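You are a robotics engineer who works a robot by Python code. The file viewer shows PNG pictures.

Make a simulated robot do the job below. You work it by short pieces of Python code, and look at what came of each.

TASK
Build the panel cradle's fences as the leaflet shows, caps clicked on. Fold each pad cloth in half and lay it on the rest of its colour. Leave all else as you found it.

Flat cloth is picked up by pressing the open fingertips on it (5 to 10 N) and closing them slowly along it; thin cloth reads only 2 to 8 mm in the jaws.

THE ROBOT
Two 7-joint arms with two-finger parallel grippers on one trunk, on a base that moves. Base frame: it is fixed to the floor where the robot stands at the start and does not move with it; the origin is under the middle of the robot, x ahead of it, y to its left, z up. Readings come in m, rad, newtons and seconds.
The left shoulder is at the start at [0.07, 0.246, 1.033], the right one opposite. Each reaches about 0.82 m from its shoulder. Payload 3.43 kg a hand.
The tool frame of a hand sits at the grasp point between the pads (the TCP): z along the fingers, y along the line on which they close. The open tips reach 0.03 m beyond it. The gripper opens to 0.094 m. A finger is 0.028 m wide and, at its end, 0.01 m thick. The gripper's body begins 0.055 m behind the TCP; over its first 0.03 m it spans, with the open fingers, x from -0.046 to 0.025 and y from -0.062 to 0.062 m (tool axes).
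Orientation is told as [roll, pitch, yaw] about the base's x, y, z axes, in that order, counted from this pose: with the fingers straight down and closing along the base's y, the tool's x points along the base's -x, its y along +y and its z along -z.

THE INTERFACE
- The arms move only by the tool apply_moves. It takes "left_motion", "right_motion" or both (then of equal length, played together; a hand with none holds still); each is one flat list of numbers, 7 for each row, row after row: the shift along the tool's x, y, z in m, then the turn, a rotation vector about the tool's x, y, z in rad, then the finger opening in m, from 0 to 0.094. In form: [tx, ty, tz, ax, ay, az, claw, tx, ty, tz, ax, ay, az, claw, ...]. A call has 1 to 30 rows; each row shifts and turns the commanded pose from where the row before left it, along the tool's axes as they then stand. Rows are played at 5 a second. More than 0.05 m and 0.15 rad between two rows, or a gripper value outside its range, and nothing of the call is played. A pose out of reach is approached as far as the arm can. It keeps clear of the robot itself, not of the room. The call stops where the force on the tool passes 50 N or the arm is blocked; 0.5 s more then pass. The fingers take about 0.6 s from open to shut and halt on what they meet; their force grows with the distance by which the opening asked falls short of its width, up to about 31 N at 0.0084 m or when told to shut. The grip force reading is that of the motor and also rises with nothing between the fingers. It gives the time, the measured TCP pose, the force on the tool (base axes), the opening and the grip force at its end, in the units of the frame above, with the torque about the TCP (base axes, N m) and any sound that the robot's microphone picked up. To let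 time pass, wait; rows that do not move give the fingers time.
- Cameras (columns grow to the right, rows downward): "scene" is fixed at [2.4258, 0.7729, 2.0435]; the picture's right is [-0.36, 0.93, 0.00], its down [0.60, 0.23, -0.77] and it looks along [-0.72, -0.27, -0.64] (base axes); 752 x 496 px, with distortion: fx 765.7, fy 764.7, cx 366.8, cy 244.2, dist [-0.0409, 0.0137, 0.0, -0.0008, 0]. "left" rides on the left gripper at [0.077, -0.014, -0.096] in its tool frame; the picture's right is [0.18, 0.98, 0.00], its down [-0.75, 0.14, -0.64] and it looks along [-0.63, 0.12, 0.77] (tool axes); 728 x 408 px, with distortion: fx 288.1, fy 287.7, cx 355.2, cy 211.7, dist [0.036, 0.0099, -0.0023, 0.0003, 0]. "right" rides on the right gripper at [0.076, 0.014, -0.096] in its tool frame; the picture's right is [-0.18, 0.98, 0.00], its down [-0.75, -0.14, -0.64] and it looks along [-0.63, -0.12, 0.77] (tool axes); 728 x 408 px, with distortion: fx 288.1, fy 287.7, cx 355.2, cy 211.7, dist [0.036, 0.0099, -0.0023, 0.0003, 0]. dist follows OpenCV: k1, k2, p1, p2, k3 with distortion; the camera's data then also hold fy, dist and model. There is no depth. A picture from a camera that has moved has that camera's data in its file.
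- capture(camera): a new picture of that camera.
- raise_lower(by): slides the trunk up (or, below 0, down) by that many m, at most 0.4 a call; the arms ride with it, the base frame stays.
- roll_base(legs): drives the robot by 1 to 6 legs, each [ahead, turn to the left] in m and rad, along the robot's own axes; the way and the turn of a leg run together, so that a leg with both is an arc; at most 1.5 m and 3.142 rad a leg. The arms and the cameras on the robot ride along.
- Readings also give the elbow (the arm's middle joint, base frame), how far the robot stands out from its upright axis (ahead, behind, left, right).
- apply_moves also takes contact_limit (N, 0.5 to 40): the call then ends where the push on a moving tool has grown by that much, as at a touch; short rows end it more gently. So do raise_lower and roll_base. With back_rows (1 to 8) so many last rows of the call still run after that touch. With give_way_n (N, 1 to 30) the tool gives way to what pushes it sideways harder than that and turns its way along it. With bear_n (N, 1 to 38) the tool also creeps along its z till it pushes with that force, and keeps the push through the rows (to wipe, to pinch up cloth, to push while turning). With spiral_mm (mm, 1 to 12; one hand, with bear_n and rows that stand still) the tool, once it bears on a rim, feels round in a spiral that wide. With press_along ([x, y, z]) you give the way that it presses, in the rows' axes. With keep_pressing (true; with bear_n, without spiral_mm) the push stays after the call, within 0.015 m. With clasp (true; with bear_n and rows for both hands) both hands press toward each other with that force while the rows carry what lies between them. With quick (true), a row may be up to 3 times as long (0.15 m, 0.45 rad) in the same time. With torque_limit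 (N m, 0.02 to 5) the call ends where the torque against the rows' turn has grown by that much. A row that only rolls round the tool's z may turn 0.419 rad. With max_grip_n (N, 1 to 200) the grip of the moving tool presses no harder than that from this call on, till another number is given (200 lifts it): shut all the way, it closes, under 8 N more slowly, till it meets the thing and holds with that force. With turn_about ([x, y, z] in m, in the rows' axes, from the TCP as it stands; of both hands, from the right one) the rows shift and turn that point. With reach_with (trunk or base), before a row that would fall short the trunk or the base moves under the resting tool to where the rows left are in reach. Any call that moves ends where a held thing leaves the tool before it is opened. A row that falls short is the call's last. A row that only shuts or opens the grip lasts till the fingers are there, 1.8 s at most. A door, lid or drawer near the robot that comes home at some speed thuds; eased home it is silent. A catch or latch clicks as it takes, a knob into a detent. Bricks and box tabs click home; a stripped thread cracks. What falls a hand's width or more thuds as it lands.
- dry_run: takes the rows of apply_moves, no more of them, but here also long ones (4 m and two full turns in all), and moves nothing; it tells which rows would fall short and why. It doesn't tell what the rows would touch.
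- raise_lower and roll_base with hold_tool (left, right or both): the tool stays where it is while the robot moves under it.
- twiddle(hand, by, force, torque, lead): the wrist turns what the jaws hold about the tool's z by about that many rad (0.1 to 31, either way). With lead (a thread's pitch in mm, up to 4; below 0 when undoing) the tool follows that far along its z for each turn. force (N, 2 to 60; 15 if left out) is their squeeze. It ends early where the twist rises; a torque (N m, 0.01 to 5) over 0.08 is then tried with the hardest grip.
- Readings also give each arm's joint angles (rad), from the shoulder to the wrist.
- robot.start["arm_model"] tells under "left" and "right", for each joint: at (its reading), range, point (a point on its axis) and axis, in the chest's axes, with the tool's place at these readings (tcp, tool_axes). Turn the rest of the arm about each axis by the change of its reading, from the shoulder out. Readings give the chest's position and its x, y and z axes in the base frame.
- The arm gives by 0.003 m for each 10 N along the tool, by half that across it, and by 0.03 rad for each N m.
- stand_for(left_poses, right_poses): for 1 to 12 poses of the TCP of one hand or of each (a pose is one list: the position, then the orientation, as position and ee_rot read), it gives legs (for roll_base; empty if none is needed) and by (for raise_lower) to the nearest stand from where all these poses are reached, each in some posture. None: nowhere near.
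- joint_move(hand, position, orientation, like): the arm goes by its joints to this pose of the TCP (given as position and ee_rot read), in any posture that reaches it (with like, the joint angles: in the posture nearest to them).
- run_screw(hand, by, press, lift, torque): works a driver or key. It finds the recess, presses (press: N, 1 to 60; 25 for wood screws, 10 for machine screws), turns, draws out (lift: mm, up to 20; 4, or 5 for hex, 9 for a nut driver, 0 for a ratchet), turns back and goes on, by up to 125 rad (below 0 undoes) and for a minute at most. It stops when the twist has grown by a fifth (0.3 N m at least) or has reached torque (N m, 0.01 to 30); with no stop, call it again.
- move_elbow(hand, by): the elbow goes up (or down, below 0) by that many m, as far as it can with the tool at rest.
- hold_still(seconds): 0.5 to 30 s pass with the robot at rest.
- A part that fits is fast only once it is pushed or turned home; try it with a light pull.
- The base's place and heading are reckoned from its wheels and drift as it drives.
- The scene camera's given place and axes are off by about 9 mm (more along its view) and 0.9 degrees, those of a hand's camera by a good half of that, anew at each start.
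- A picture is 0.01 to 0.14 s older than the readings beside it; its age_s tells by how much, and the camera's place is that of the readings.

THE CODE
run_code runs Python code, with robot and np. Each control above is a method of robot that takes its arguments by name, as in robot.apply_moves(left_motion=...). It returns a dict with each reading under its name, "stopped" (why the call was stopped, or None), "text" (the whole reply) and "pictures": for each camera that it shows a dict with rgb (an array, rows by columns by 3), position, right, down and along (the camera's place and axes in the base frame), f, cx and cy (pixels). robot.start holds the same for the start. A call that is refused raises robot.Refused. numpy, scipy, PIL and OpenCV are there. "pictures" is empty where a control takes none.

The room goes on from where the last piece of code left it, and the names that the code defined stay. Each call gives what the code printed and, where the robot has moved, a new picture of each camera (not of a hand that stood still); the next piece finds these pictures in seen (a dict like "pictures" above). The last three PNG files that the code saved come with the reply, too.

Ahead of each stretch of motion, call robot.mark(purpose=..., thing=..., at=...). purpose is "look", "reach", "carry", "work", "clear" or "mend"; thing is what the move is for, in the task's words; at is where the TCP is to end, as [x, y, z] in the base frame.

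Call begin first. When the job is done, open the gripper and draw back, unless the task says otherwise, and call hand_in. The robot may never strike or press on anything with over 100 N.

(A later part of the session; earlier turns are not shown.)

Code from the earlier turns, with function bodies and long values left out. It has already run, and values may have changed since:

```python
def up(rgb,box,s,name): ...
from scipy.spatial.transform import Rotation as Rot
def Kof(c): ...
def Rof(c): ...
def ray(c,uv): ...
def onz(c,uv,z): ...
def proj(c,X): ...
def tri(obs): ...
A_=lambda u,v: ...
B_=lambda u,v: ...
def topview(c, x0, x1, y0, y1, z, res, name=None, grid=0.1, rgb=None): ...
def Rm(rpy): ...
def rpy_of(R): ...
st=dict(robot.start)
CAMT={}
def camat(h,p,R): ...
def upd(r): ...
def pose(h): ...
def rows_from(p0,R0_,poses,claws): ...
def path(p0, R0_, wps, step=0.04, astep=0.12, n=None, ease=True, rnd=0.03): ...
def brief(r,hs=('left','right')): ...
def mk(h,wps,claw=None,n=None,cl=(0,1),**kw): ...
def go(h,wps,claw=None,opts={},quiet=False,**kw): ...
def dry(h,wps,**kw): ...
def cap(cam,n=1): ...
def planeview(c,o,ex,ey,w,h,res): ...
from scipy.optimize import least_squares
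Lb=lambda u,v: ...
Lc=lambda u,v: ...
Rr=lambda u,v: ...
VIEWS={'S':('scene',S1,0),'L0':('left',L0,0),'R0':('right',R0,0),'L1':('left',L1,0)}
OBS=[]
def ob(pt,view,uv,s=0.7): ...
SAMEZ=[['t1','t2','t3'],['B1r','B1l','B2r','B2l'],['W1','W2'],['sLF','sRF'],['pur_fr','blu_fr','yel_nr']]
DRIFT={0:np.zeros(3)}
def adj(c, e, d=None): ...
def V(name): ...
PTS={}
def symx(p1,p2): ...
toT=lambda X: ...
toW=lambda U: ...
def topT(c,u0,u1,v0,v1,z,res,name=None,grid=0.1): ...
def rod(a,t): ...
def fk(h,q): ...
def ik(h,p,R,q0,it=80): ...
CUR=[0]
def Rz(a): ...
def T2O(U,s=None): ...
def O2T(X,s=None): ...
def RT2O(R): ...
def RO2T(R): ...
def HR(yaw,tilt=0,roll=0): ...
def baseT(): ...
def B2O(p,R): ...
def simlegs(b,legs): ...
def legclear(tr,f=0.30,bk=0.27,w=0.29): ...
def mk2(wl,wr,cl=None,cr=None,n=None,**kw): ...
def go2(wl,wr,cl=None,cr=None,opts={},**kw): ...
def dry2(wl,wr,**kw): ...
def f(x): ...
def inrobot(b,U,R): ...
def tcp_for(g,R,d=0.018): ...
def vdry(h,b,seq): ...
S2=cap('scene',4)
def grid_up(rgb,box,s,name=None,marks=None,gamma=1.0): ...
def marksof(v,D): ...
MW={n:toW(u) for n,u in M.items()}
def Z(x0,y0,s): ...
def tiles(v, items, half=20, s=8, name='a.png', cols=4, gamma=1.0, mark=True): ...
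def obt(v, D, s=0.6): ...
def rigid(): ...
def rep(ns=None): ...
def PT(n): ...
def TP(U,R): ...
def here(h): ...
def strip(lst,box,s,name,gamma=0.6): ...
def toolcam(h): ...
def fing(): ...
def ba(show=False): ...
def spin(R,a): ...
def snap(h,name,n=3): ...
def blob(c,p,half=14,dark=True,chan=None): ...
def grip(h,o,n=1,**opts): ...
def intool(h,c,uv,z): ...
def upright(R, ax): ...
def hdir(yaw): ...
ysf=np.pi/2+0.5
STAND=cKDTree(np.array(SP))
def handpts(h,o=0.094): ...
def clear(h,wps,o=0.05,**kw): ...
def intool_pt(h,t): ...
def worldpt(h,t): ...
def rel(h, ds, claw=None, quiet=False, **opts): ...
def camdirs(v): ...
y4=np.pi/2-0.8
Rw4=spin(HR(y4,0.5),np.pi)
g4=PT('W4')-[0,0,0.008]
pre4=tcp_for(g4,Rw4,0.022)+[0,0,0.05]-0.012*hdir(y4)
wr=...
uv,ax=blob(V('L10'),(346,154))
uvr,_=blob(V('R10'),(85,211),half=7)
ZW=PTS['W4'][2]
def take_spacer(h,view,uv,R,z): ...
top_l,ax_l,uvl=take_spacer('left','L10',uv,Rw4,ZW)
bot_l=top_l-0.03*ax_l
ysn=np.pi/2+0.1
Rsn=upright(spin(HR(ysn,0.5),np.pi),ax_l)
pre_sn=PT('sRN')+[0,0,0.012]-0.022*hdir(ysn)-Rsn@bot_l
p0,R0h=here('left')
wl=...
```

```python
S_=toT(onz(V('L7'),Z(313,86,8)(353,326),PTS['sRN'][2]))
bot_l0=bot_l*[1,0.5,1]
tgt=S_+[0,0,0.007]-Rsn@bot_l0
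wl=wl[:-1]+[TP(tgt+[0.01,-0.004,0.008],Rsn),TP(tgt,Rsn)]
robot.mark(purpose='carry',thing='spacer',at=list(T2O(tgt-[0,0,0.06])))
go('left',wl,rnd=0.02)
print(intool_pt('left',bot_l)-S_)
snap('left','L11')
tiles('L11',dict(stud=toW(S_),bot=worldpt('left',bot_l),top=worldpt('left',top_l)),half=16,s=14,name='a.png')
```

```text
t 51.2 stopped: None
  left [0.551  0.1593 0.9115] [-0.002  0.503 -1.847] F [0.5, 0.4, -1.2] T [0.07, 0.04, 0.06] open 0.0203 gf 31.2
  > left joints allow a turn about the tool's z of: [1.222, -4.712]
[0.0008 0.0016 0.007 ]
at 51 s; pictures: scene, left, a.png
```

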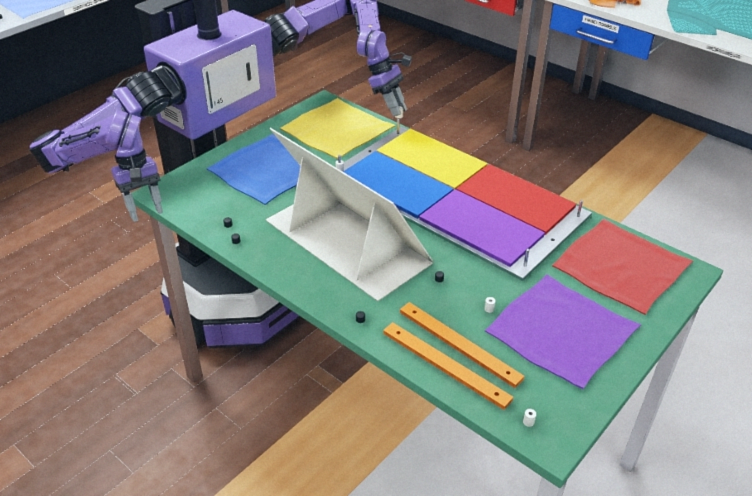

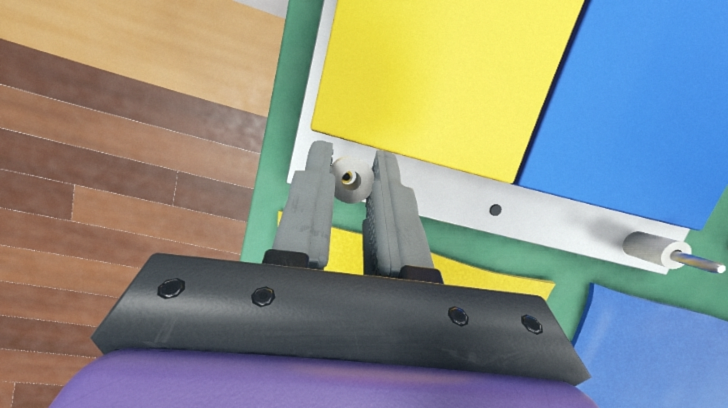

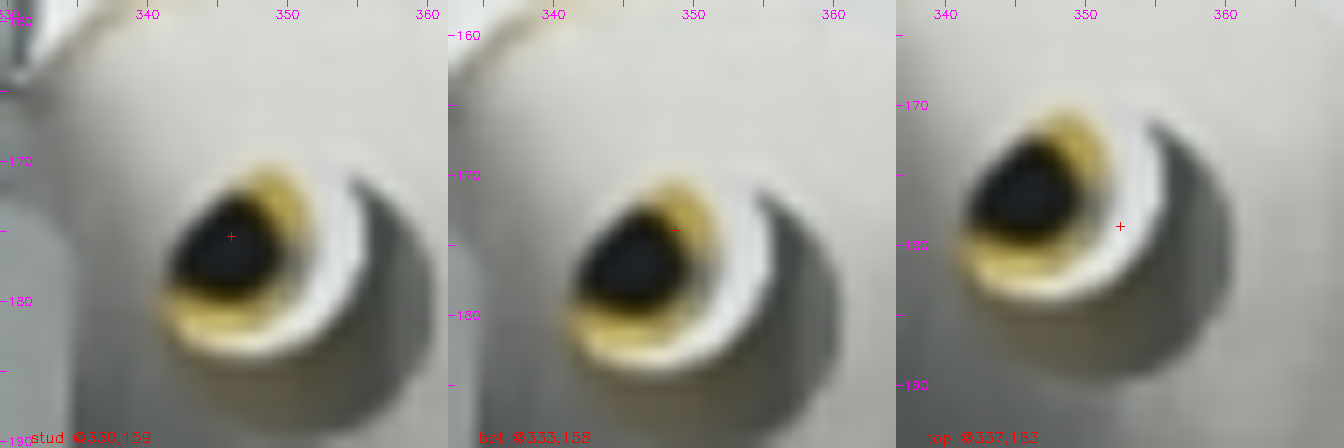

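```python
def camtool(h,c):
    p,R=pose(h);return R.T@(c['position']-p),Rot.from_matrix(CAMT[h][1].T@R.T@Rof(c)).as_rotvec()
print(camtool('left',VIEWS['L11'][1]),CAMT['left'][0],camtool('right',VIEWS['R10'][1]),CAMT['right'][0])
cr,cd=camdirs('L11')
r=rel('left',[-0.00095*cr+0.0005*cd+[0,0,-0.004]]+[[0,0,-0.0051]]*11,contact_limit=6)
print(intool_pt('left',bot_l),intool_pt('left',bot_l)-S_)
snap('left','L12',1);print(camtool('left',VIEWS['L12'][1]))
```

```text
(array([ 0.0754, -0.0142, -0.096 ]), array([-0.0011, -0.0004, -0.0011])) [ 0.0765 -0.0151 -0.0956] (array([ 0.0761,  0.0141, -0.0952]), array([-0.0037, -0.0003, -0.0015])) [ 0.0769  0.0144 -0.0952]
t 54.2 stopped: None
  left [0.5501 0.1587 0.8517] [ 0.     0.503 -1.845] F [2.4, 0.0, 0.1] T [-0.02, -0.01, 0.02] open 0.0203 gf 31.3
  > left joints allow a turn about the tool's z of: [1.222, -4.712]
[ 0.0657 -0.3033  0.8105] [ 0.0002  0.0007 -0.0528]
(array([ 0.0754, -0.0141, -0.0959]), array([-0.0013, -0.0013,  0.0004]))
at 54 s; pictures: scene, left
```

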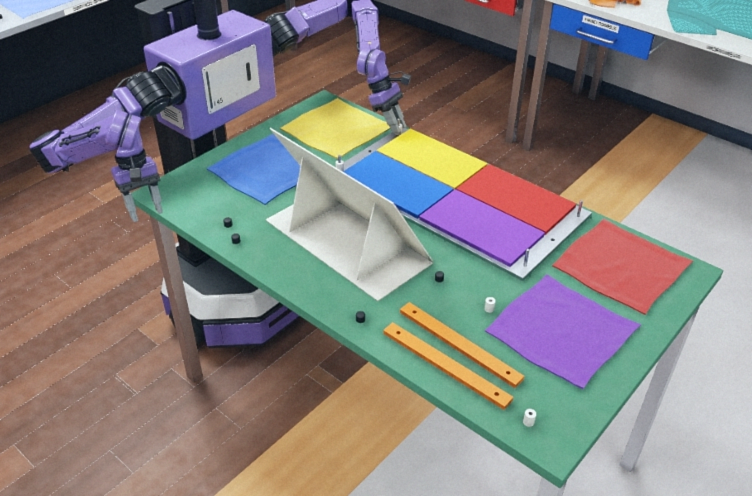

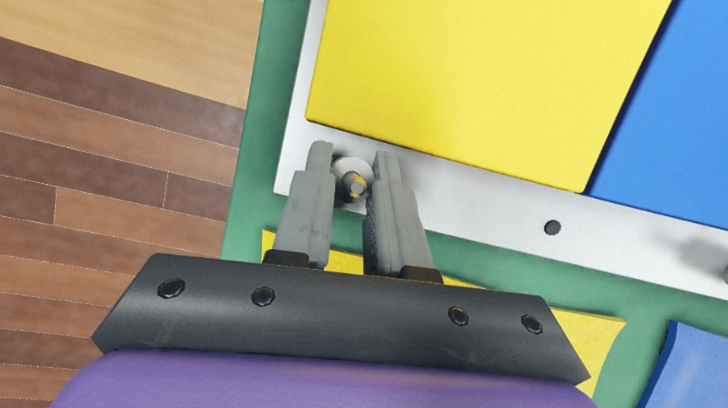

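```python
def snap(h,name,n=3):
    c=cap(h,n);d=camat(h,*pose(h));d['rgb']=c['rgb'];d['told']=c;d['pose']=pose(h);VIEWS[name]=(h,d,CUR[0]);return d
robot.mark(purpose='clear',thing='spacer',at=list(T2O(here('left')[0]+[0,0,0.08])))
rel('left',[[0,0,0]],claw=0.04,quiet=True)
rel('left',[[0,0,0.02],[0,0,0.04],[0,0,0.025]],claw=0.045)
snap('left','L13',2)
print(st['stands out'],baseT())
legs2=[(-0.25,0),(-0.2,1.571),(0.56,0),(0.55,-1.571),(1.5,0),(0.58,-1.571)]
tr=simlegs(baseT(),legs2+[(0.415,0),(0,-1.571)]);print(tr[::40],legclear(tr,0.28,0.28,0.28))
def sweep(tr):
    b=baseT();pts=[]
    for h in('left','right'):
        p,R=here(h);H=handpts(h,0.05);pts+=[np.r_[p+R@x[:3],x[3]] for x in H];pts.append(np.r_[O2T(st[h+'_elbow']),0.07])
    pts=np.array(pts);loc=(pts[:,:3]-[b[0],b[1],0])@Rz(b[2]);dm=9;lo=np.full(2,9.);hi=-lo
    for t in tr:
        X=loc@Rz(t[2]).T+[t[0],t[1],0];dm=min(dm,(STAND.query(X)[0]-pts[:,3]).min())
        lo=np.minimum(lo,(X[:,:2]-pts[:,3:]).min(0));hi=np.maximum(hi,(X[:,:2]+pts[:,3:]).max(0))
    print('stand clearance',round(dm,3),'extent',lo,hi,'lowest',(pts[:,2]-pts[:,3]).min())
sweep(tr)
```

```text
t 55.9 stopped: None
  left [0.5497 0.1591 0.9362] [ 0.     0.503 -1.847] F [0.5, 1.0, -1.3] T [0.0, 0.01, 0.04] open 0.0452 gf 0.0
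  > left joints allow a turn about the tool's z of: [1.222, -4.712]
[0.51, 0.27, 0.6, 0.59] [ 0.3876 -0.789   1.5697]
[[ 0.3876 -0.789   1.5697]
 [ 0.3873 -1.039   1.5697]
 [ 0.5145 -1.1665  3.1407]
 [-0.0455 -1.166   3.1407]
 [-0.3953 -0.8155  1.5697]
 [-0.3937  0.6845  1.5697]
 [-0.024   1.0533 -0.0013]
 [ 0.391   1.0528 -0.0013]
 [ 0.391   1.0528 -1.5723]] 0.03272263813558964
stand clearance 0.129 extent [-1.002  -1.7642] [1.0198 1.6597] lowest 0.9011670041016134
at 56 s; pictures: scene, left
```

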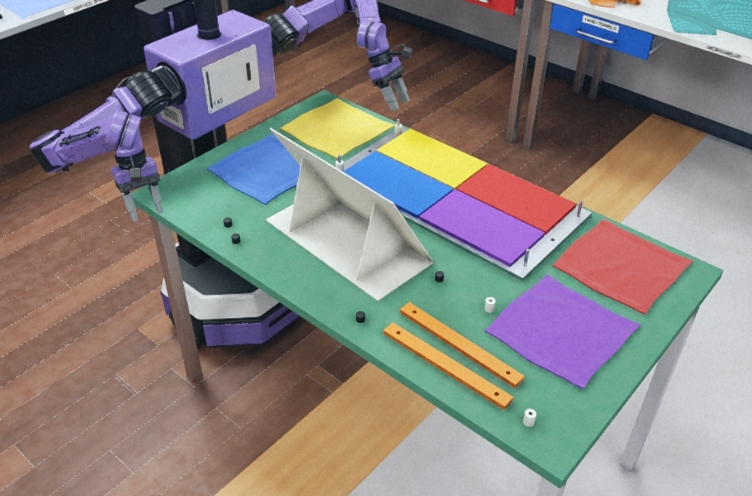

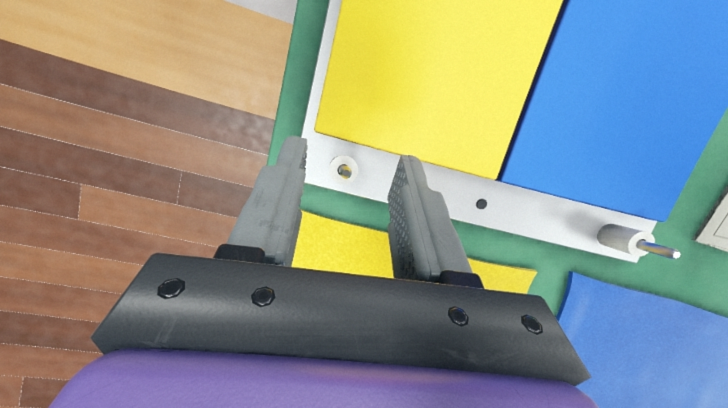

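```python
def drive(legs,**kw):
    r=upd(robot.roll_base(legs=[[float(a),float(b)] for a,b in legs],**kw))
    n=max(DRIFT)+1;DRIFT[n]=DRIFT[CUR[0]].copy();CUR[0]=n
    brief(r,());print('stand',n,baseT(),st['chest position']);return r
robot.mark(purpose='reach',thing='spacer',at=list(T2O([0.705,0.56,0.93])))
r=drive(legs2[:5])
snap('right','R14',2);snap('left','L14',2)
```

```text
t 75.4 stopped: None
  > cut short: leg 4
stand 3 [-0.475   0.6403  1.6047] [0.3949, 1.2416, 1.0325]
at 75 s; pictures: scene, right, left
```

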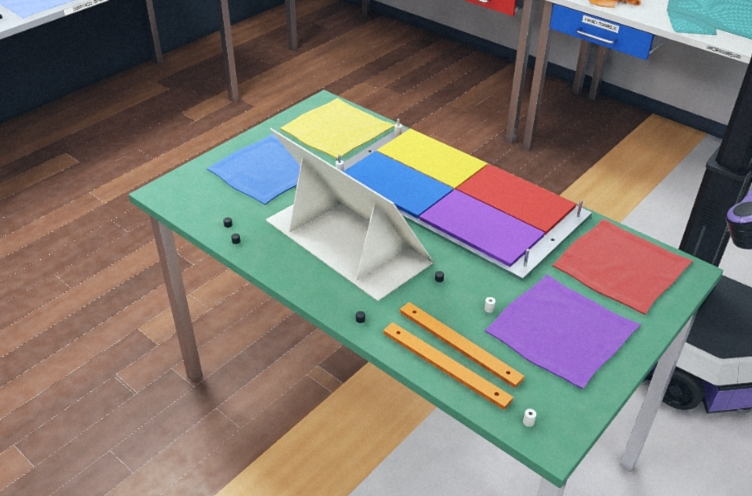

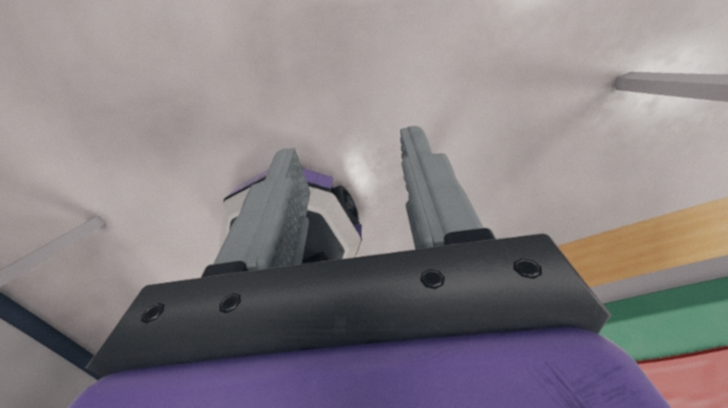

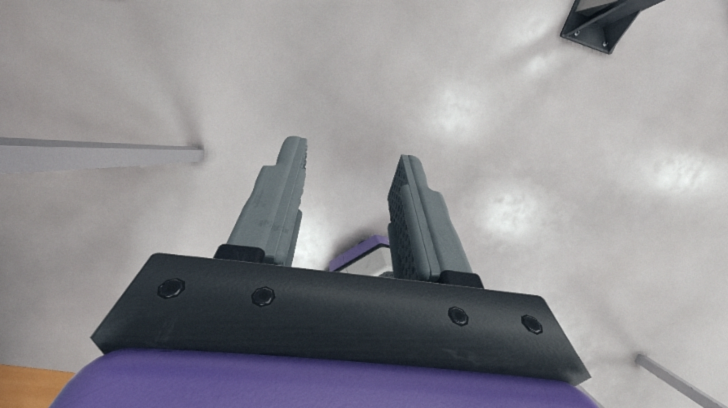

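```python
for v,p in [('L14',(201,155)),('L14',(638,358)),('L14',(560,35)),('L14',(611,54)),('R14',(616,83)),('R14',(100,220))]:print(v,p,toT(onz(V(v),p,0)))
print(toT(onz(V('S'),(627,469),0)))
S3=cap('scene',2);VIEWS['S3']=('scene',S3,0)
b=baseT();mk_={}
for n,q in dict(wheel=(0,-0.27,0.085),fl=(0.27,-0.11,0.03),f2=(0.11,-0.27,0.03)).items(): mk_[n]=proj(V('S'),toW(Rz(b[2])@np.array(q)+[b[0],b[1],0]))[0]
grid_up(S3['rgb'],(552,200,752,496),4,'a.png',mk_,0.7)
b=np.array([0.3853+0.004,-1.1521+0.004,1.5624]);mk_={}
for n,q in dict(wheel=(0,-0.27,0.085),fl=(0.27,-0.11,0.03),f2=(0.11,-0.27,0.03)).items(): mk_[n]=proj(V('S'),toW(Rz(b[2])@np.array(q)+[b[0],b[1],0]))[0]
grid_up(S2['rgb'],(70,150,270,330),4,'b.png',mk_,0.7)
```

```text
L14 (201, 155) [-1.2409  0.9916  0.    ]
L14 (638, 358) [0.7149 0.6376 0.    ]
L14 (560, 35) [-0.1678  1.7193  0.    ]
L14 (611, 54) [0.0327 1.7154 0.    ]
R14 (616, 83) [0.7197 0.6224 0.    ]
R14 (100, 220) [-1.2436  0.9855  0.    ]
[0.0771 0.654  0.    ]
at 75 s; pictures: a.png, b.png
```

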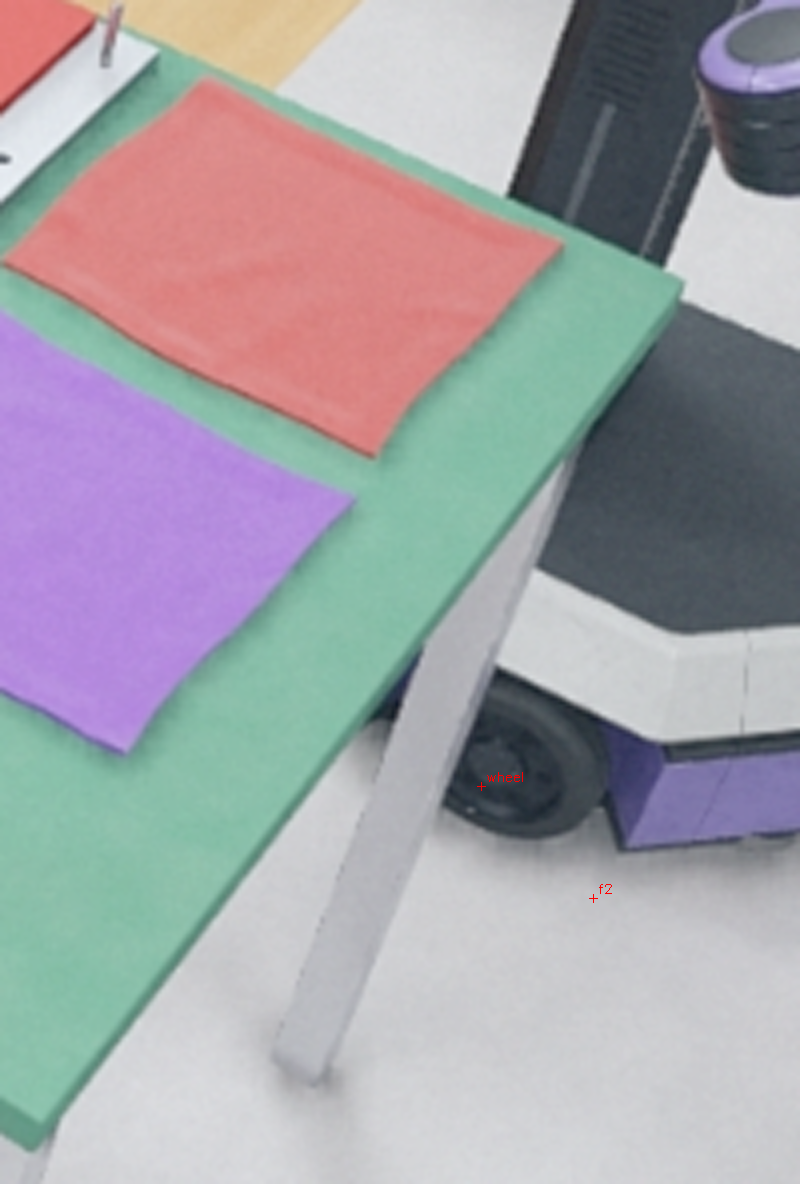

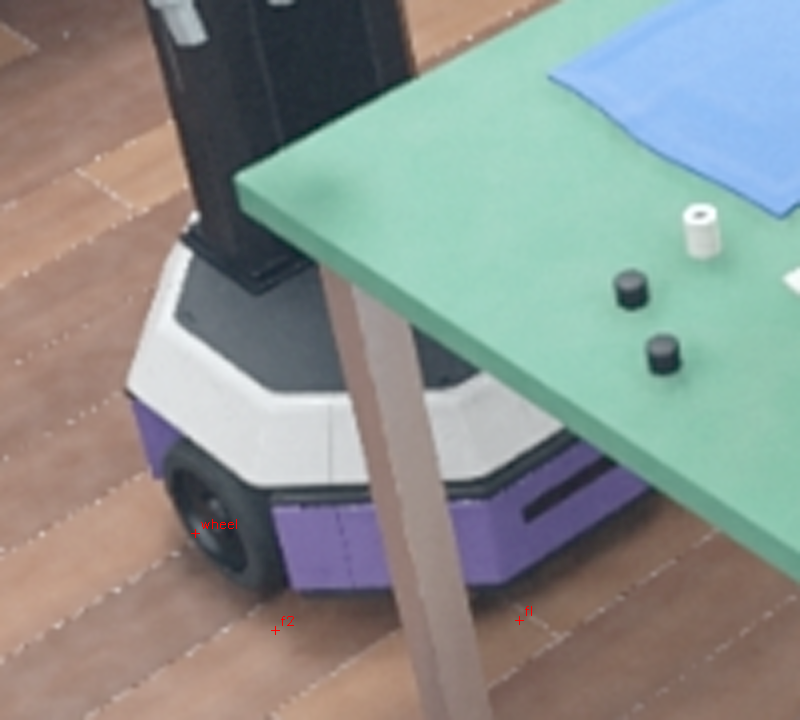

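```python
legs3=[(0.635,-1.62),(0.475,0),(0,-1.575)]
tr=simlegs(baseT(),legs3);print(tr[::40],legclear(tr,0.27,0.27,0.26));sweep(tr)
r=drive(legs3)
snap('right','R15',3);snap('left','L15',3)
grid_up(VIEWS['L15'][1]['rgb'],(0,0,728,408),2,'a.png',marksof('L15',{**MW,**PTS}))
```

```text
[[-0.475   0.6403  1.6047]
 [-0.0772  1.0455 -0.0153]
 [ 0.3977  1.0383 -0.0153]
 [ 0.3977  1.0383 -1.5903]] 0.12470155625195087
stand clearance 0.241 extent [-1.0719  0.3329] [1.0242 1.6474] lowest 0.9007670041016134
t 86.1 stopped: None
  > cut short: leg 1
stand 4 [ 0.4024  1.0177 -1.6133] [1.3439, 1.2786, 1.0325]
at 86 s; pictures: scene, right, left, a.png
```

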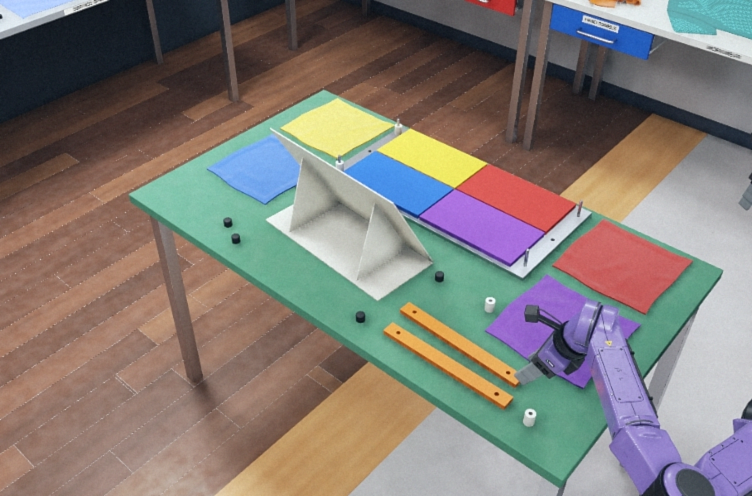

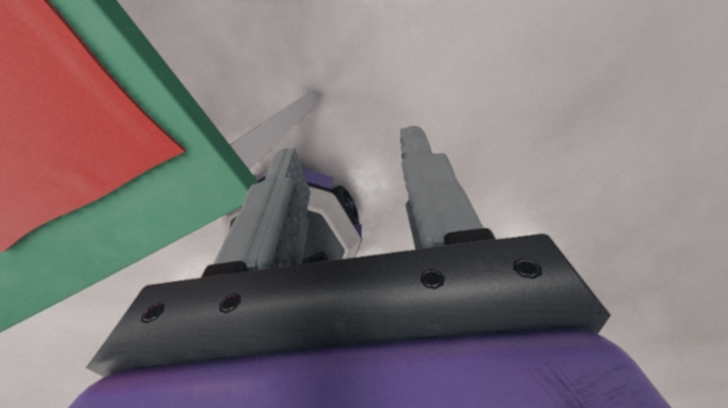

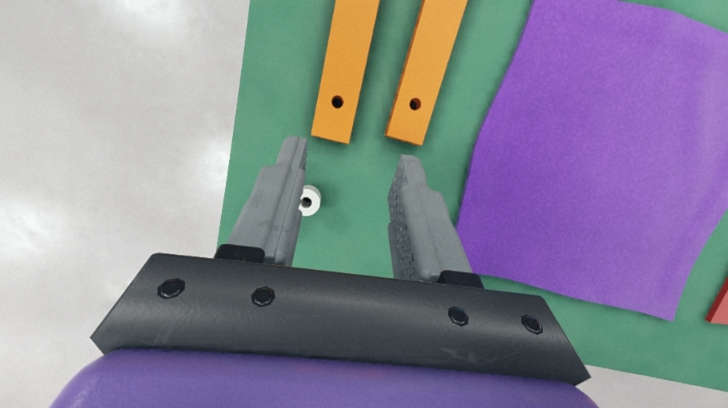

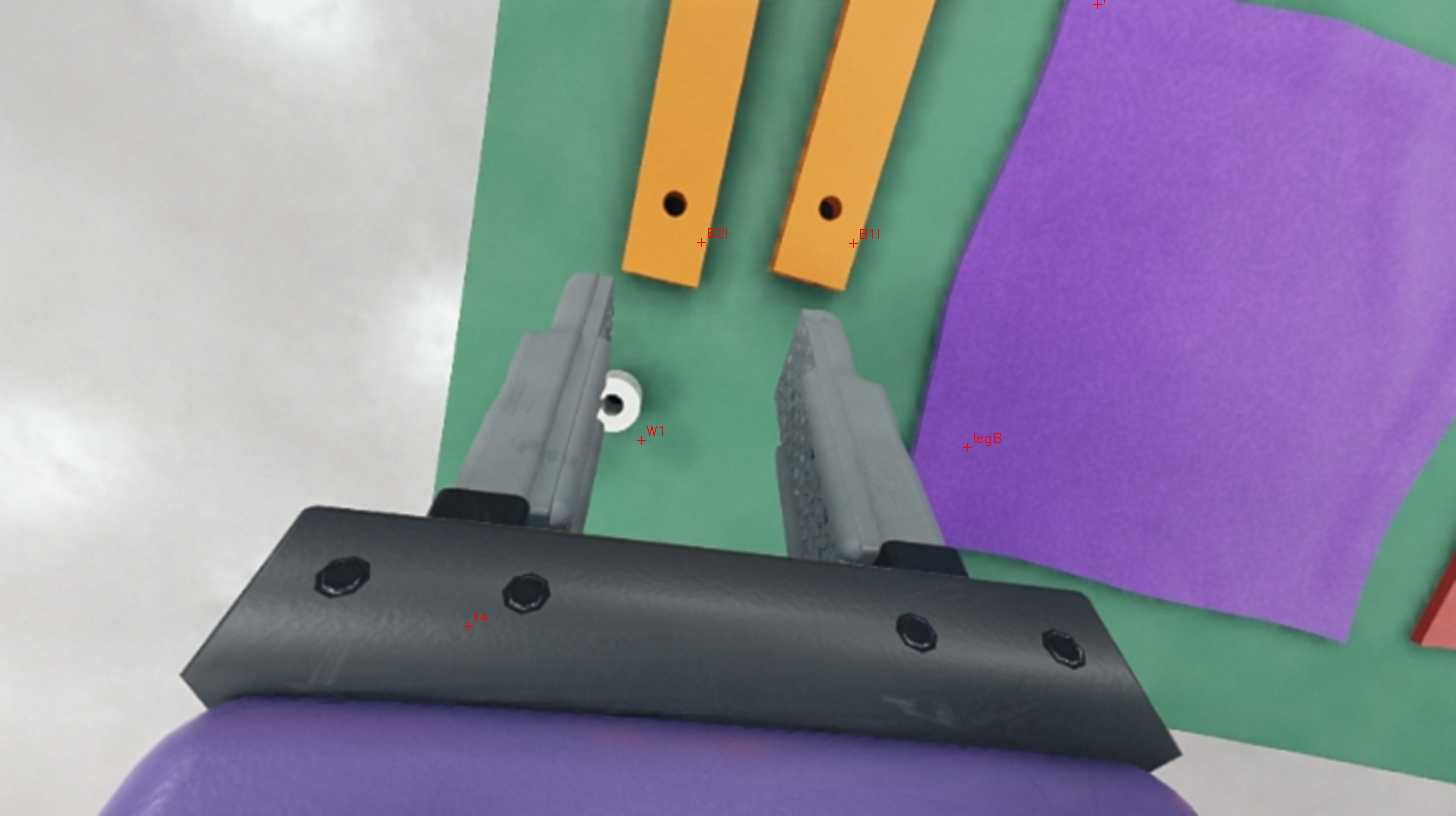

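```python
a=Z(0,0,2)
for n,p in dict(B2l=(675,204),B1l=(830,208)).items():
    uv,ax=blob(V('L15'),a(*p),half=10,chan=0);ob(n,'L15',uv,0.3);print(uv,ax)
ob('W1','L15',a(612,405),0.5);ob('pur_nl','L15',a(1347,642),1);ob('red_fl','L15',a(1421,644),1);ob('red_nl','R15',(186,150),1)
for n,p in dict(pur_nl=(1126,699),red_fl=(1143,653),red_nl=(1333,442)).items():ob(n,'S',B_(*p))
SAMEZ[4]+=['pur_nl','red_fl','red_nl']
def loc(s=None,views=None):
    # quick fit of one stand's drift against the known points
    s=CUR[0] if s is None else s
    os_=[o for o in OBS if VIEWS[o[1]][2]==s and VIEWS[o[1]][0]!='scene' and o[0] in PTS and (views is None or o[1] in views)]
    def f(x):
        DRIFT[s]=x;return np.concatenate([(proj(V(o[1]),PTS[o[0]])[0]-o[2])/o[3] for o in os_])
    r=least_squares(f,DRIFT[s].copy(),loss='soft_l1',x_scale=0.001);DRIFT[s]=r.x;print('loc',r.x,'cost',round(r.cost,1),baseT())
loc();ba();rep(['W1','B1l','B2l','B1r','B2r','pur_nl','red_fl','red_nl']);print(baseT(),here('left')[0])
y1=-np.pi/2+0.05;Rw1=spin(HR(y1,0.5),np.pi)
g1=PT('W1')-[0,0,0.008];t1=tcp_for(g1,Rw1,0.022)
r=dry('left',[TP(t1+[0,0,0.05],Rw1),TP(t1,Rw1)])
```

```text
[336.8738 101.6363] [10.6949 12.1262]
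[414.5131 103.8065] [10.4558 11.4016]
loc [-0.0133 -0.0056  0.0197] cost 0.4 [ 0.3835  1.0266 -1.6033]
cost 40.6 {'fw': array([0.0136, 0.001 , 0.0302, 0.    ])}
{'scene': array([-0.0031, -0.0025, -0.0099, -0.0081,  0.0064,  0.0039]), 'left': array([ 0.0039,  0.0006, -0.0045, -0.0027, -0.0047,  0.0047]), 'right': array([ 0.001 ,  0.005 , -0.002 ,  0.002 ,  0.0059,  0.0096])} [-0.0072 -0.0166  0.0277]
W1 [0.7084 0.5614 0.8274] [('S', [-0.2, -0.2]), ('L1', [0.6, 0.2]), ('L15', [-0.1, -0.1])]
B1l [0.6369 0.464  0.8114] [('S', [-0.4, 0.0]), ('L1', [0.1, 0.2]), ('L15', [0.0, 0.0])]
B2l [0.7001 0.4775 0.8114] [('S', [-0.2, 0.1]), ('L1', [0.2, 0.3]), ('L15', [0.0, -0.0])]
B1r [0.6264 0.2055 0.8114] [('S', [-0.2, 0.0]), ('L1', [0.1, -0.1])]
B2r [0.6997 0.2184 0.8114] [('S', [-0.0, 0.0]), ('L1', [0.0, -0.1])]
pur_nl [0.313  0.6109 0.8036] [('L15', [-0.2, 0.5]), ('S', [-0.4, -0.6])]
red_fl [0.2756 0.6035 0.8036] [('L15', [0.3, 0.2]), ('S', [-0.3, 0.5])]
red_nl [0.0226 0.6117 0.8036] [('R15', [-0.4, -0.1]), ('S', [0.6, -0.0])]
[ 0.3796  1.0247 -1.5954] [0.6843 0.5391 0.936 ]
4 rows; every row is in reach
at 86 s; pictures: scene
```

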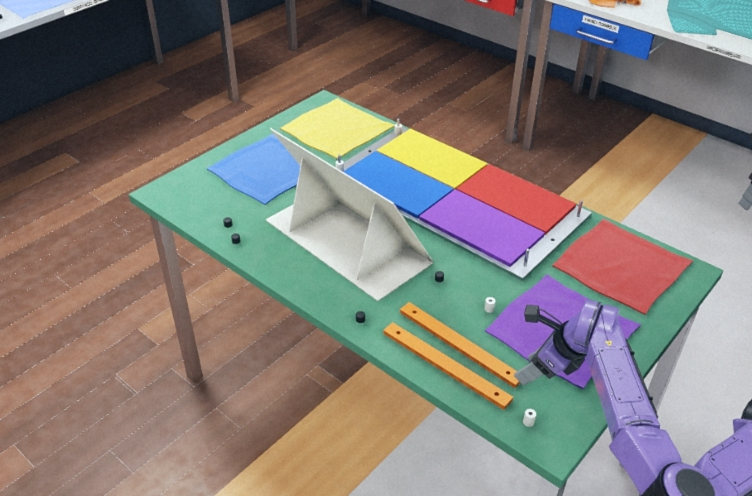

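```python
robot.mark(purpose='reach',thing='spacer',at=list(T2O(t1)))
go('left',[TP(t1+[0,0,0.045],Rw1),TP(t1,Rw1)],0.042,step=0.025,rnd=0.012)
snap('left','L16',2);c=V('L16');uv,ax=blob(c,proj(c,PTS['W1'])[0],half=20);ob('W1','L16',uv,0.3)
print(uv,intool('left',c,uv,PTS['W1'][2]))
ZW=PTS['W1'][2]
if abs(intool('left',c,uv,ZW)[1])<0.004:
    grip('left',0.0)
    snap('left','L17',2);c=V('L17');uvl,ax=blob(c,uv,half=20)
    top_l=intool('left',c,uvl,ZW);ax_l=here('left')[1].T@np.array([0,0,1.]);bot_l=top_l-0.03*ax_l;print(uvl,top_l,ax_l)
```

```text
t 87.9 stopped: None
  left [1.4788 0.7343 0.8389] [0.    0.503 1.236] F [-1.1, -0.5, -0.7] T [-0.02, -0.11, 0.09] open 0.0421 gf 0.1
  > left joints allow a turn about the tool's z of: [1.047, -4.712]
[352.0373 179.0896] [0.0042 0.0004 0.0154]
t 88.4 stopped: None
  left [1.4787 0.7343 0.8388] [0.    0.503 1.236] F [-0.9, -0.6, -0.2] T [0.01, -0.09, 0.07] open 0.0203 gf 30.9
  > left joints allow a turn about the tool's z of: [1.047, -4.712]
[353.2016 186.6408] [0.0012 0.0015 0.0137] [ 0.4821  0.     -0.8761]
at 88 s; pictures: scene, left
```

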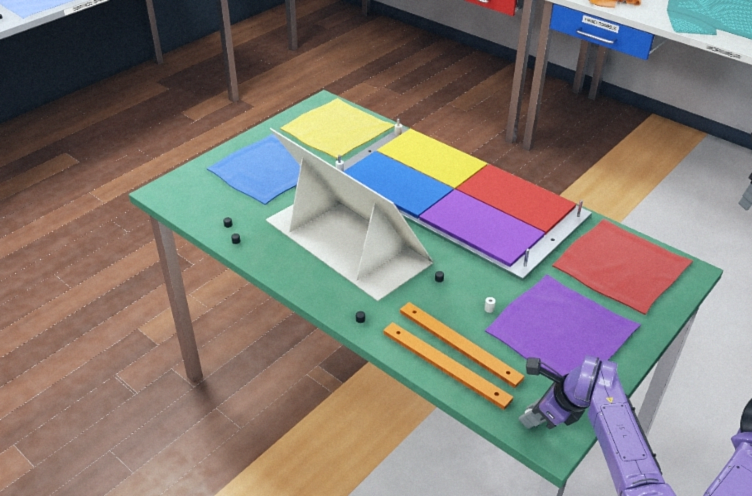

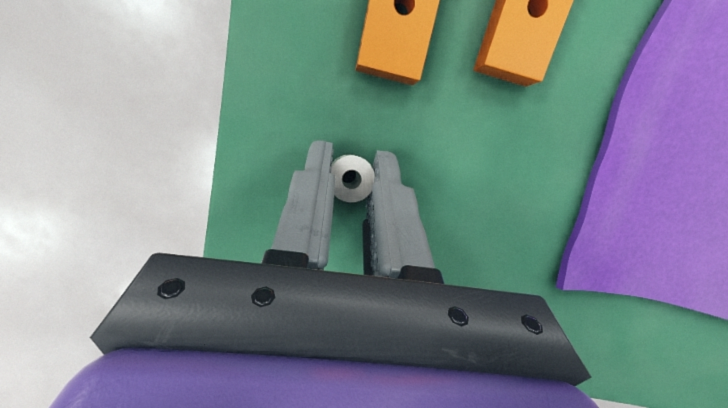

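```python
from scipy.ndimage import map_coordinates,gaussian_filter
def circ(c,p,r0,r1,sign=1,chan=None,it=3):
    g=c['rgb'].astype('f4');g=g.mean(2) if chan is None else g[...,chan];p=np.array(p,float)
    th=np.linspace(0,2*np.pi,48,endpoint=False);rs=np.arange(r0,r1,0.1)
    for _ in range(it):
        xs=p[0]+np.outer(np.cos(th),rs);ys=p[1]+np.outer(np.sin(th),rs)
        v=map_coordinates(g,[ys,xs],order=3,mode='nearest');d=sign*np.gradient(gaussian_filter(v,(0,5)),axis=1);k=d.argmax(1)
        P_=np.c_[xs[np.arange(48),k],ys[np.arange(48),k]]
        def f(x):
            q=P_-x[:2];a=np.arctan2(q[:,1],q[:,0]);return np.hypot(*q.T)-(x[2]+x[3]*np.cos(2*a)+x[4]*np.sin(2*a))
        s=least_squares(f,np.r_[p,rs[k].mean(),0,0],loss='cauchy',f_scale=0.3);p=s.x[:2]
    return p,s.x[2],np.median(np.abs(s.fun))
uvl,rr,e=circ(V('L17'),(352,179),6,13);print(uvl,rr,e)
top_l=intool('left',V('L17'),uvl,ZW);bot_l=top_l-0.03*ax_l;print(top_l,bot_l)
bL=np.array([0.385,0.78,-np.pi/2+0.33])
def vdry(h,b,seq):
    wps=[B2O(*inrobot(b,U,R)) for U,R in seq];p,R=pose(h)
    rows=rows_from(p,R,wps,[0.05]*len(wps));r=robot.dry_run(**{h+'_motion':rows});print(h,r['text'])
def F180(yaw,tilt): return spin(HR(yaw,tilt),np.pi)
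Ra=F180(-np.pi/2-0.45,0.5)
vdry('left',bL,[([0.80,0.40,0.93],F180(-np.pi/2+0.33,0.5)),([0.55,0.36,0.93],Ra),(tcp_for([0.326,0.31,0.895],Ra),Ra),(tcp_for([0.326,0.31,0.832],Ra),Ra)])
Rb=F180(-np.pi/2+0.5,0.45);Rc=F180(-np.pi/2+0.1,0.45)
vdry('right',bL,[([0.1,0.3,0.93],Rc),(tcp_for([0.496,0.322,0.87],Rb),Rb),(tcp_for([0.496,0.322,0.82],Rb),Rb),(tcp_for([0.3,0.3,0.91],Rb),Rb),(tcp_for([0.065,0.31,0.895],Rc),Rc),(tcp_for([0.065,0.31,0.832],Rc),Rc)])
Rg=F180(-np.pi/2,0.0)
for Rp in(HR(0,0),):
    vdry('right',bL,[([0.1,0.3,0.93],Rc),([0.632,0.335,0.90],Rg),([0.632,0.335,0.83],Rg),([0.70,0.348,0.83],Rg),([0.70,0.348,0.92],Rg),([0.195,0.31,0.92],F180(0,0)),([0.195,0.31,0.87],F180(0,0))])
    vdry('right',bL,[([0.1,0.3,0.93],Rc),([0.632,0.335,0.90],Rg),([0.195,0.31,0.92],F180(np.pi,0)),([0.195,0.31,0.87],F180(np.pi,0))])
```

```text
[351.2576 178.9826] 9.609376677293746 0.055034218384753864
[0.0042 0.     0.0153] [-0.0102  0.      0.0416]
left every row is in reach
right right hand would fall short: row 5 (row 5: joint 4 at its end (1 is at the shoulder); short by 0.14 m and 0.244 rad; another posture of the arm reaches the last pose; with reach_with the robot looks for a place from which the rows are in reach)
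right every row is in reach
right every row is in reach
at 88 s; pictures: scene
```

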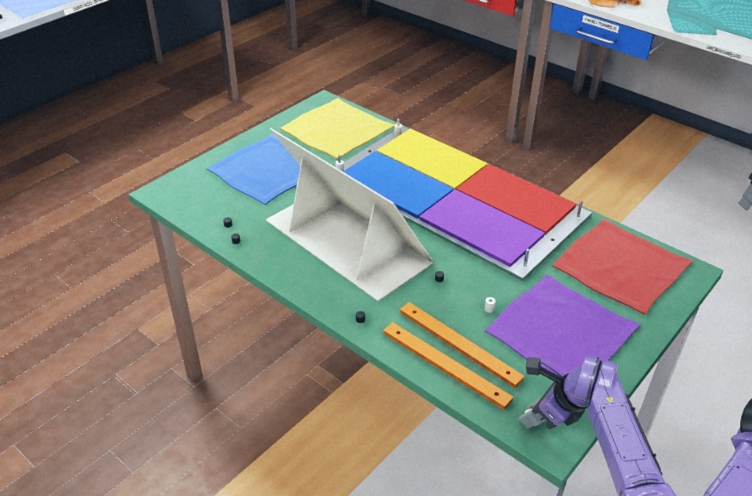

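```python
Ra=upright(F180(-np.pi/2-0.45,0.5),ax_l)
bL=np.array([0.385,0.785,-np.pi/2+0.33])
pf,Rf=inrobot(bL,tcp_for([0.326,0.31,0.915],Ra)-0.035*hdir(-np.pi/2-0.45),Ra);print(pf)
p0,R0h=here('left')
wl=[TP(p0+[-0.005,0,0.05],R0h),B2O([0.46,0.15,0.93],Rz(-0.3)@inrobot(baseT(),p0,R0h)[1]),B2O(pf,Rf)]
r=dry('left',wl)
if 'short' not in r['text']:
    robot.mark(purpose='carry',thing='spacer',at=list(T2O([0.33,0.32,0.85])))
    go('left',wl)
    b=baseT();d=bL[:2]-b[:2];a=np.arctan2(d[1],d[0]);t=2*(a-b[2])
    legs=[(np.linalg.norm(d),t),(0,bL[2]-b[2]-t)];tr=simlegs(b,legs);print(legs,tr[-1],legclear(tr,0.27,0.27,0.26));sweep(tr)
    r=drive(legs)
    snap('right','R18',3);snap('left','L18',3)
```

```text
[ 0.3992 -0.179   0.9308]
16 rows; every row is in reach
t 92.2 stopped: None
  left [1.0234 0.9855 0.9315] [0.007 0.496 0.375] F [0.3, -0.6, -0.8] T [0.02, 0.09, -0.01] open 0.0203 gf 31.2
  > left joints allow a turn about the tool's z of: [1.222, -2.967]
[(np.float64(0.23976317804064398), np.float64(0.09459132333114839)), (0, np.float64(0.2599724871511073))] [ 0.385   0.7851 -1.2408] -0.011707203590571404
stand clearance 0.226 extent [-0.2262  0.1856] [0.7515 1.0654] lowest 0.8962253030355962
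t 95.1 stopped: None
stand 5 [ 0.3802  0.7901 -1.2414] [1.257, 1.0583, 1.033]
at 95 s; pictures: scene, right, left
```

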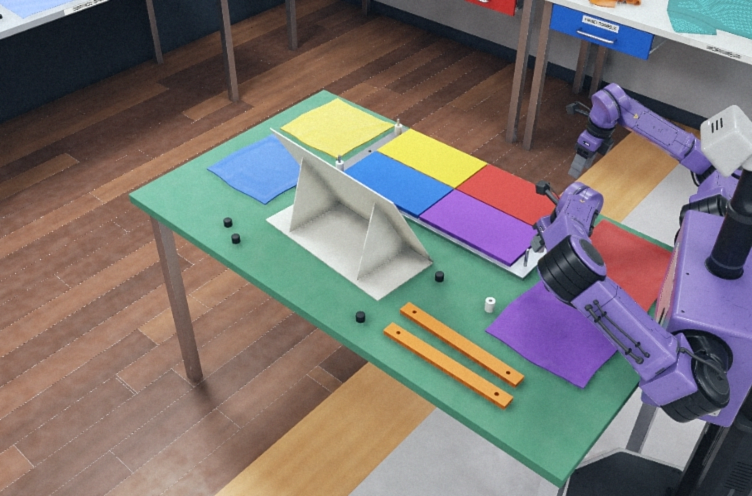

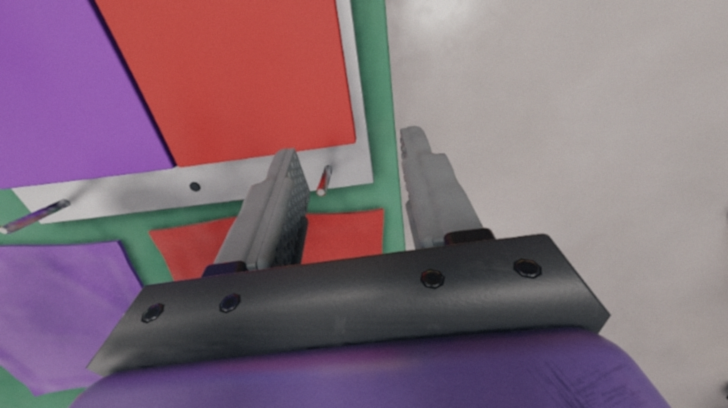

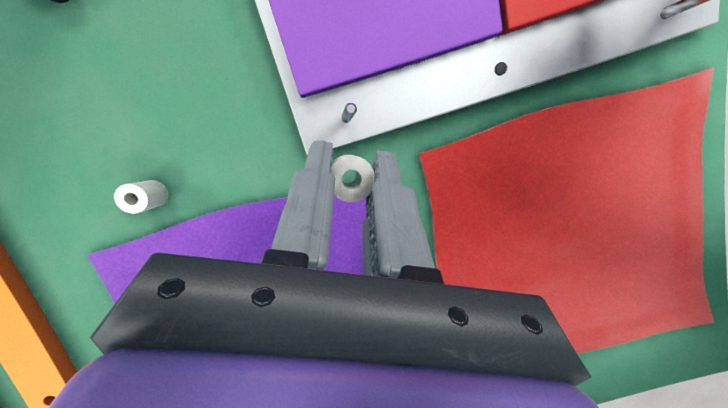

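```python
tiles('L18',dict(sLF=(350,110),scL=(500,69),W2=(131,199),rest_fl=(302,94),pur_fr=(89,255),red_fr=(420,154),red_nl=(712,323),held=(351,179)),half=14,s=11,name='a.png',mark=False)
tiles('R18',dict(sLN=(321,190),scL=(195,187),sLF=(8,228),red_fr=(150,231)),half=14,s=11,name='b.png',mark=False)
```

```text
at 95 s; pictures: a.png, b.png
```

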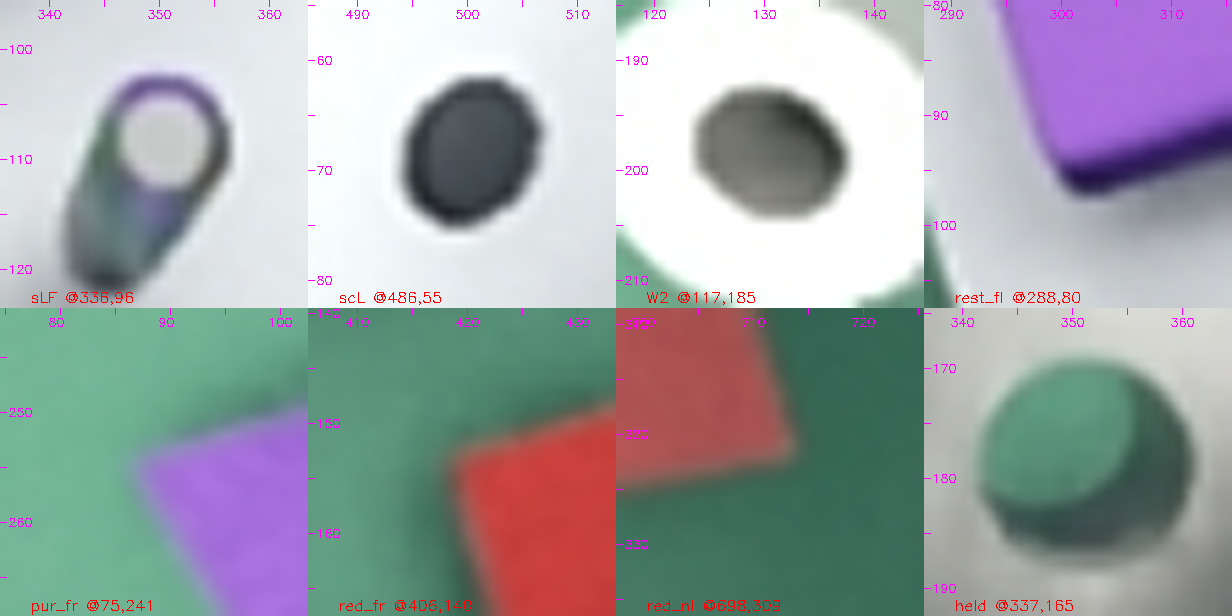

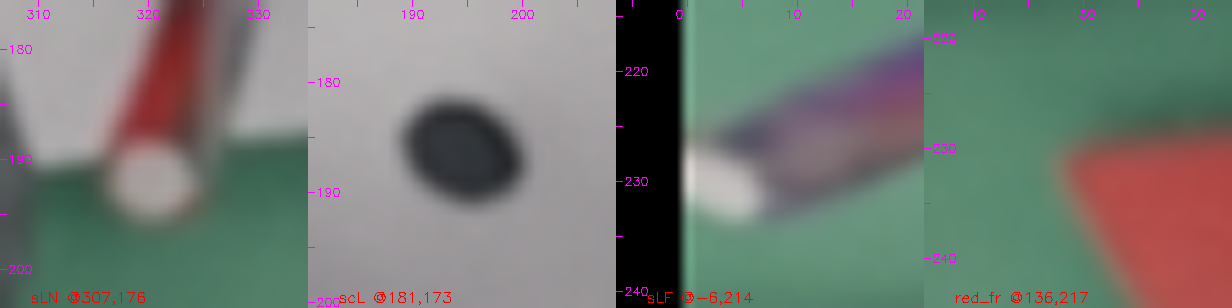

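```python
obt('L18',dict(sLF=(164,142),scL=(473,151),W2=(771,152)),0.3);obt('L18',dict(pur_fr=(136,463),red_fr=(453,458),red_nl=(796,457)),0.7)
obt('R18',dict(sLN=(151,180),scL=(463,152)),0.3);obt('R18',dict(sLF=(720,185),red_fr=(1057,153)),0.7)
SAMEZ[4]+=['red_fr'];SAMEZ[6]+=['scL'] if 'scR' in SAMEZ[6] else []
print(SAMEZ)
loc();ba();rep(['sLF','sLN','scL','W2','sRF','sRN']);print(baseT())
def at_depth(h,uv,tpt):
    # tool-frame point on the ray of uv that is nearest to tpt
    o,d=ray(toolcam(h),uv);return o+d*((tpt-o)@d)
print('pred bottom',proj(toolcam('left'),bot_l))
bot_l2=at_depth('left',(347.7,174.4),bot_l);print(bot_l2-bot_l)
S_=toT(onz(V('L18'),Z(336,96,11)(164,142),PTS['sLF'][2]))
Ra=upright(here('left')[1],ax_l)
tgt=S_+[0,0,0.005]-Ra@bot_l2
robot.mark(purpose='carry',thing='spacer',at=list(T2O(tgt-[0,0,0.058])))
go('left',[TP(tgt,Ra)],step=0.016)
print(intool_pt('left',bot_l2)-S_)
snap('left','L19')
tiles('L19',dict(stud=toW(S_),bot=worldpt('left',bot_l2),al=toW(intool_pt('left',bot_l2)-[0,0,0.005])),half=16,s=14,name='a.png')
```

```text
[['t1', 't2', 't3'], ['B1r', 'B1l', 'B2r', 'B2l'], ['W1', 'W2', 'W4', 'W3'], ['sLF', 'sRF', 'sRN', 'sLN'], ['pur_fr', 'blu_fr', 'yel_nr', 'yel_fr', 'blu_fl', 'pur_nl', 'red_fl', 'red_nl', 'red_fr'], ['K1', 'K2', 'K3', 'K4'], ['scR', 'plate_fl', 'scL'], ['rest_mid', 'rest_fl']]
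loc [-0.0001 -0.0247  0.0348] cost 6.5 [ 0.3792  0.7904 -1.2342]
cost 46.2 {'fw': array([0.0136, 0.001 , 0.0301, 0.    ])}
{'scene': array([-0.0035, -0.0018, -0.0104, -0.0076,  0.0066,  0.0039]), 'left': array([ 0.0039,  0.0005, -0.0046, -0.004 , -0.0049,  0.005 ]), 'right': array([ 0.0011,  0.005 , -0.0022,  0.0016,  0.0053,  0.0094])} [ 0.0008 -0.0256  0.0355]
sLF [0.3254 0.3092 0.8633] [('L1', [-0.1, -0.4]), ('S', [0.1, 0.1]), ('L18', [0.1, -0.2]), ('R18', [-0.0, 0.3])]
sLN [0.0663 0.309  0.8633] [('S', [0.2, -0.2]), ('R18', [0.1, -0.2])]
scL [0.1956 0.309  0.8124] [('S', [-0.1, 0.1]), ('L18', [-0.3, 0.4]), ('R18', [0.0, -0.2])]
W2 [0.4969 0.3229 0.8279] [('S', [0.1, -0.1]), ('L1', [-0.1, 0.1]), ('L18', [0.0, 0.0])]
sRF [ 0.3258 -0.3046  0.8631] [('L1', [-0.5, 0.0]), ('R0', [-0.3, 2.7]), ('R2', [-0.3, 0.6]), ('L3', [-0.0, 0.1]), ('S', [-0.1, 0.0]), ('R7', [0.2, 0.0]), ('L7', [0.0, -0.1])]
sRN [ 0.0655 -0.3041  0.8636] [('L3', [-1.6, -0.3]), ('S', [0.4, -0.1]), ('L7', [-0.4, 0.2])]
[ 0.3794  0.7904 -1.2335]
pred bottom [[347.5016 174.1744]]
[-0.0001  0.0001 -0.0001]
t 96.4 stopped: None
  left [1.0317 0.6439 0.9095] [-0.002  0.506  0.726] F [1.0, 0.4, -1.3] T [-0.12, 0.18, 0.01] open 0.0203 gf 31.5
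  > left joints allow a turn about the tool's z of: [1.222, -1.92]
[ 0.0005 -0.0001  0.0049]
at 96 s; pictures: scene, left, a.png
```

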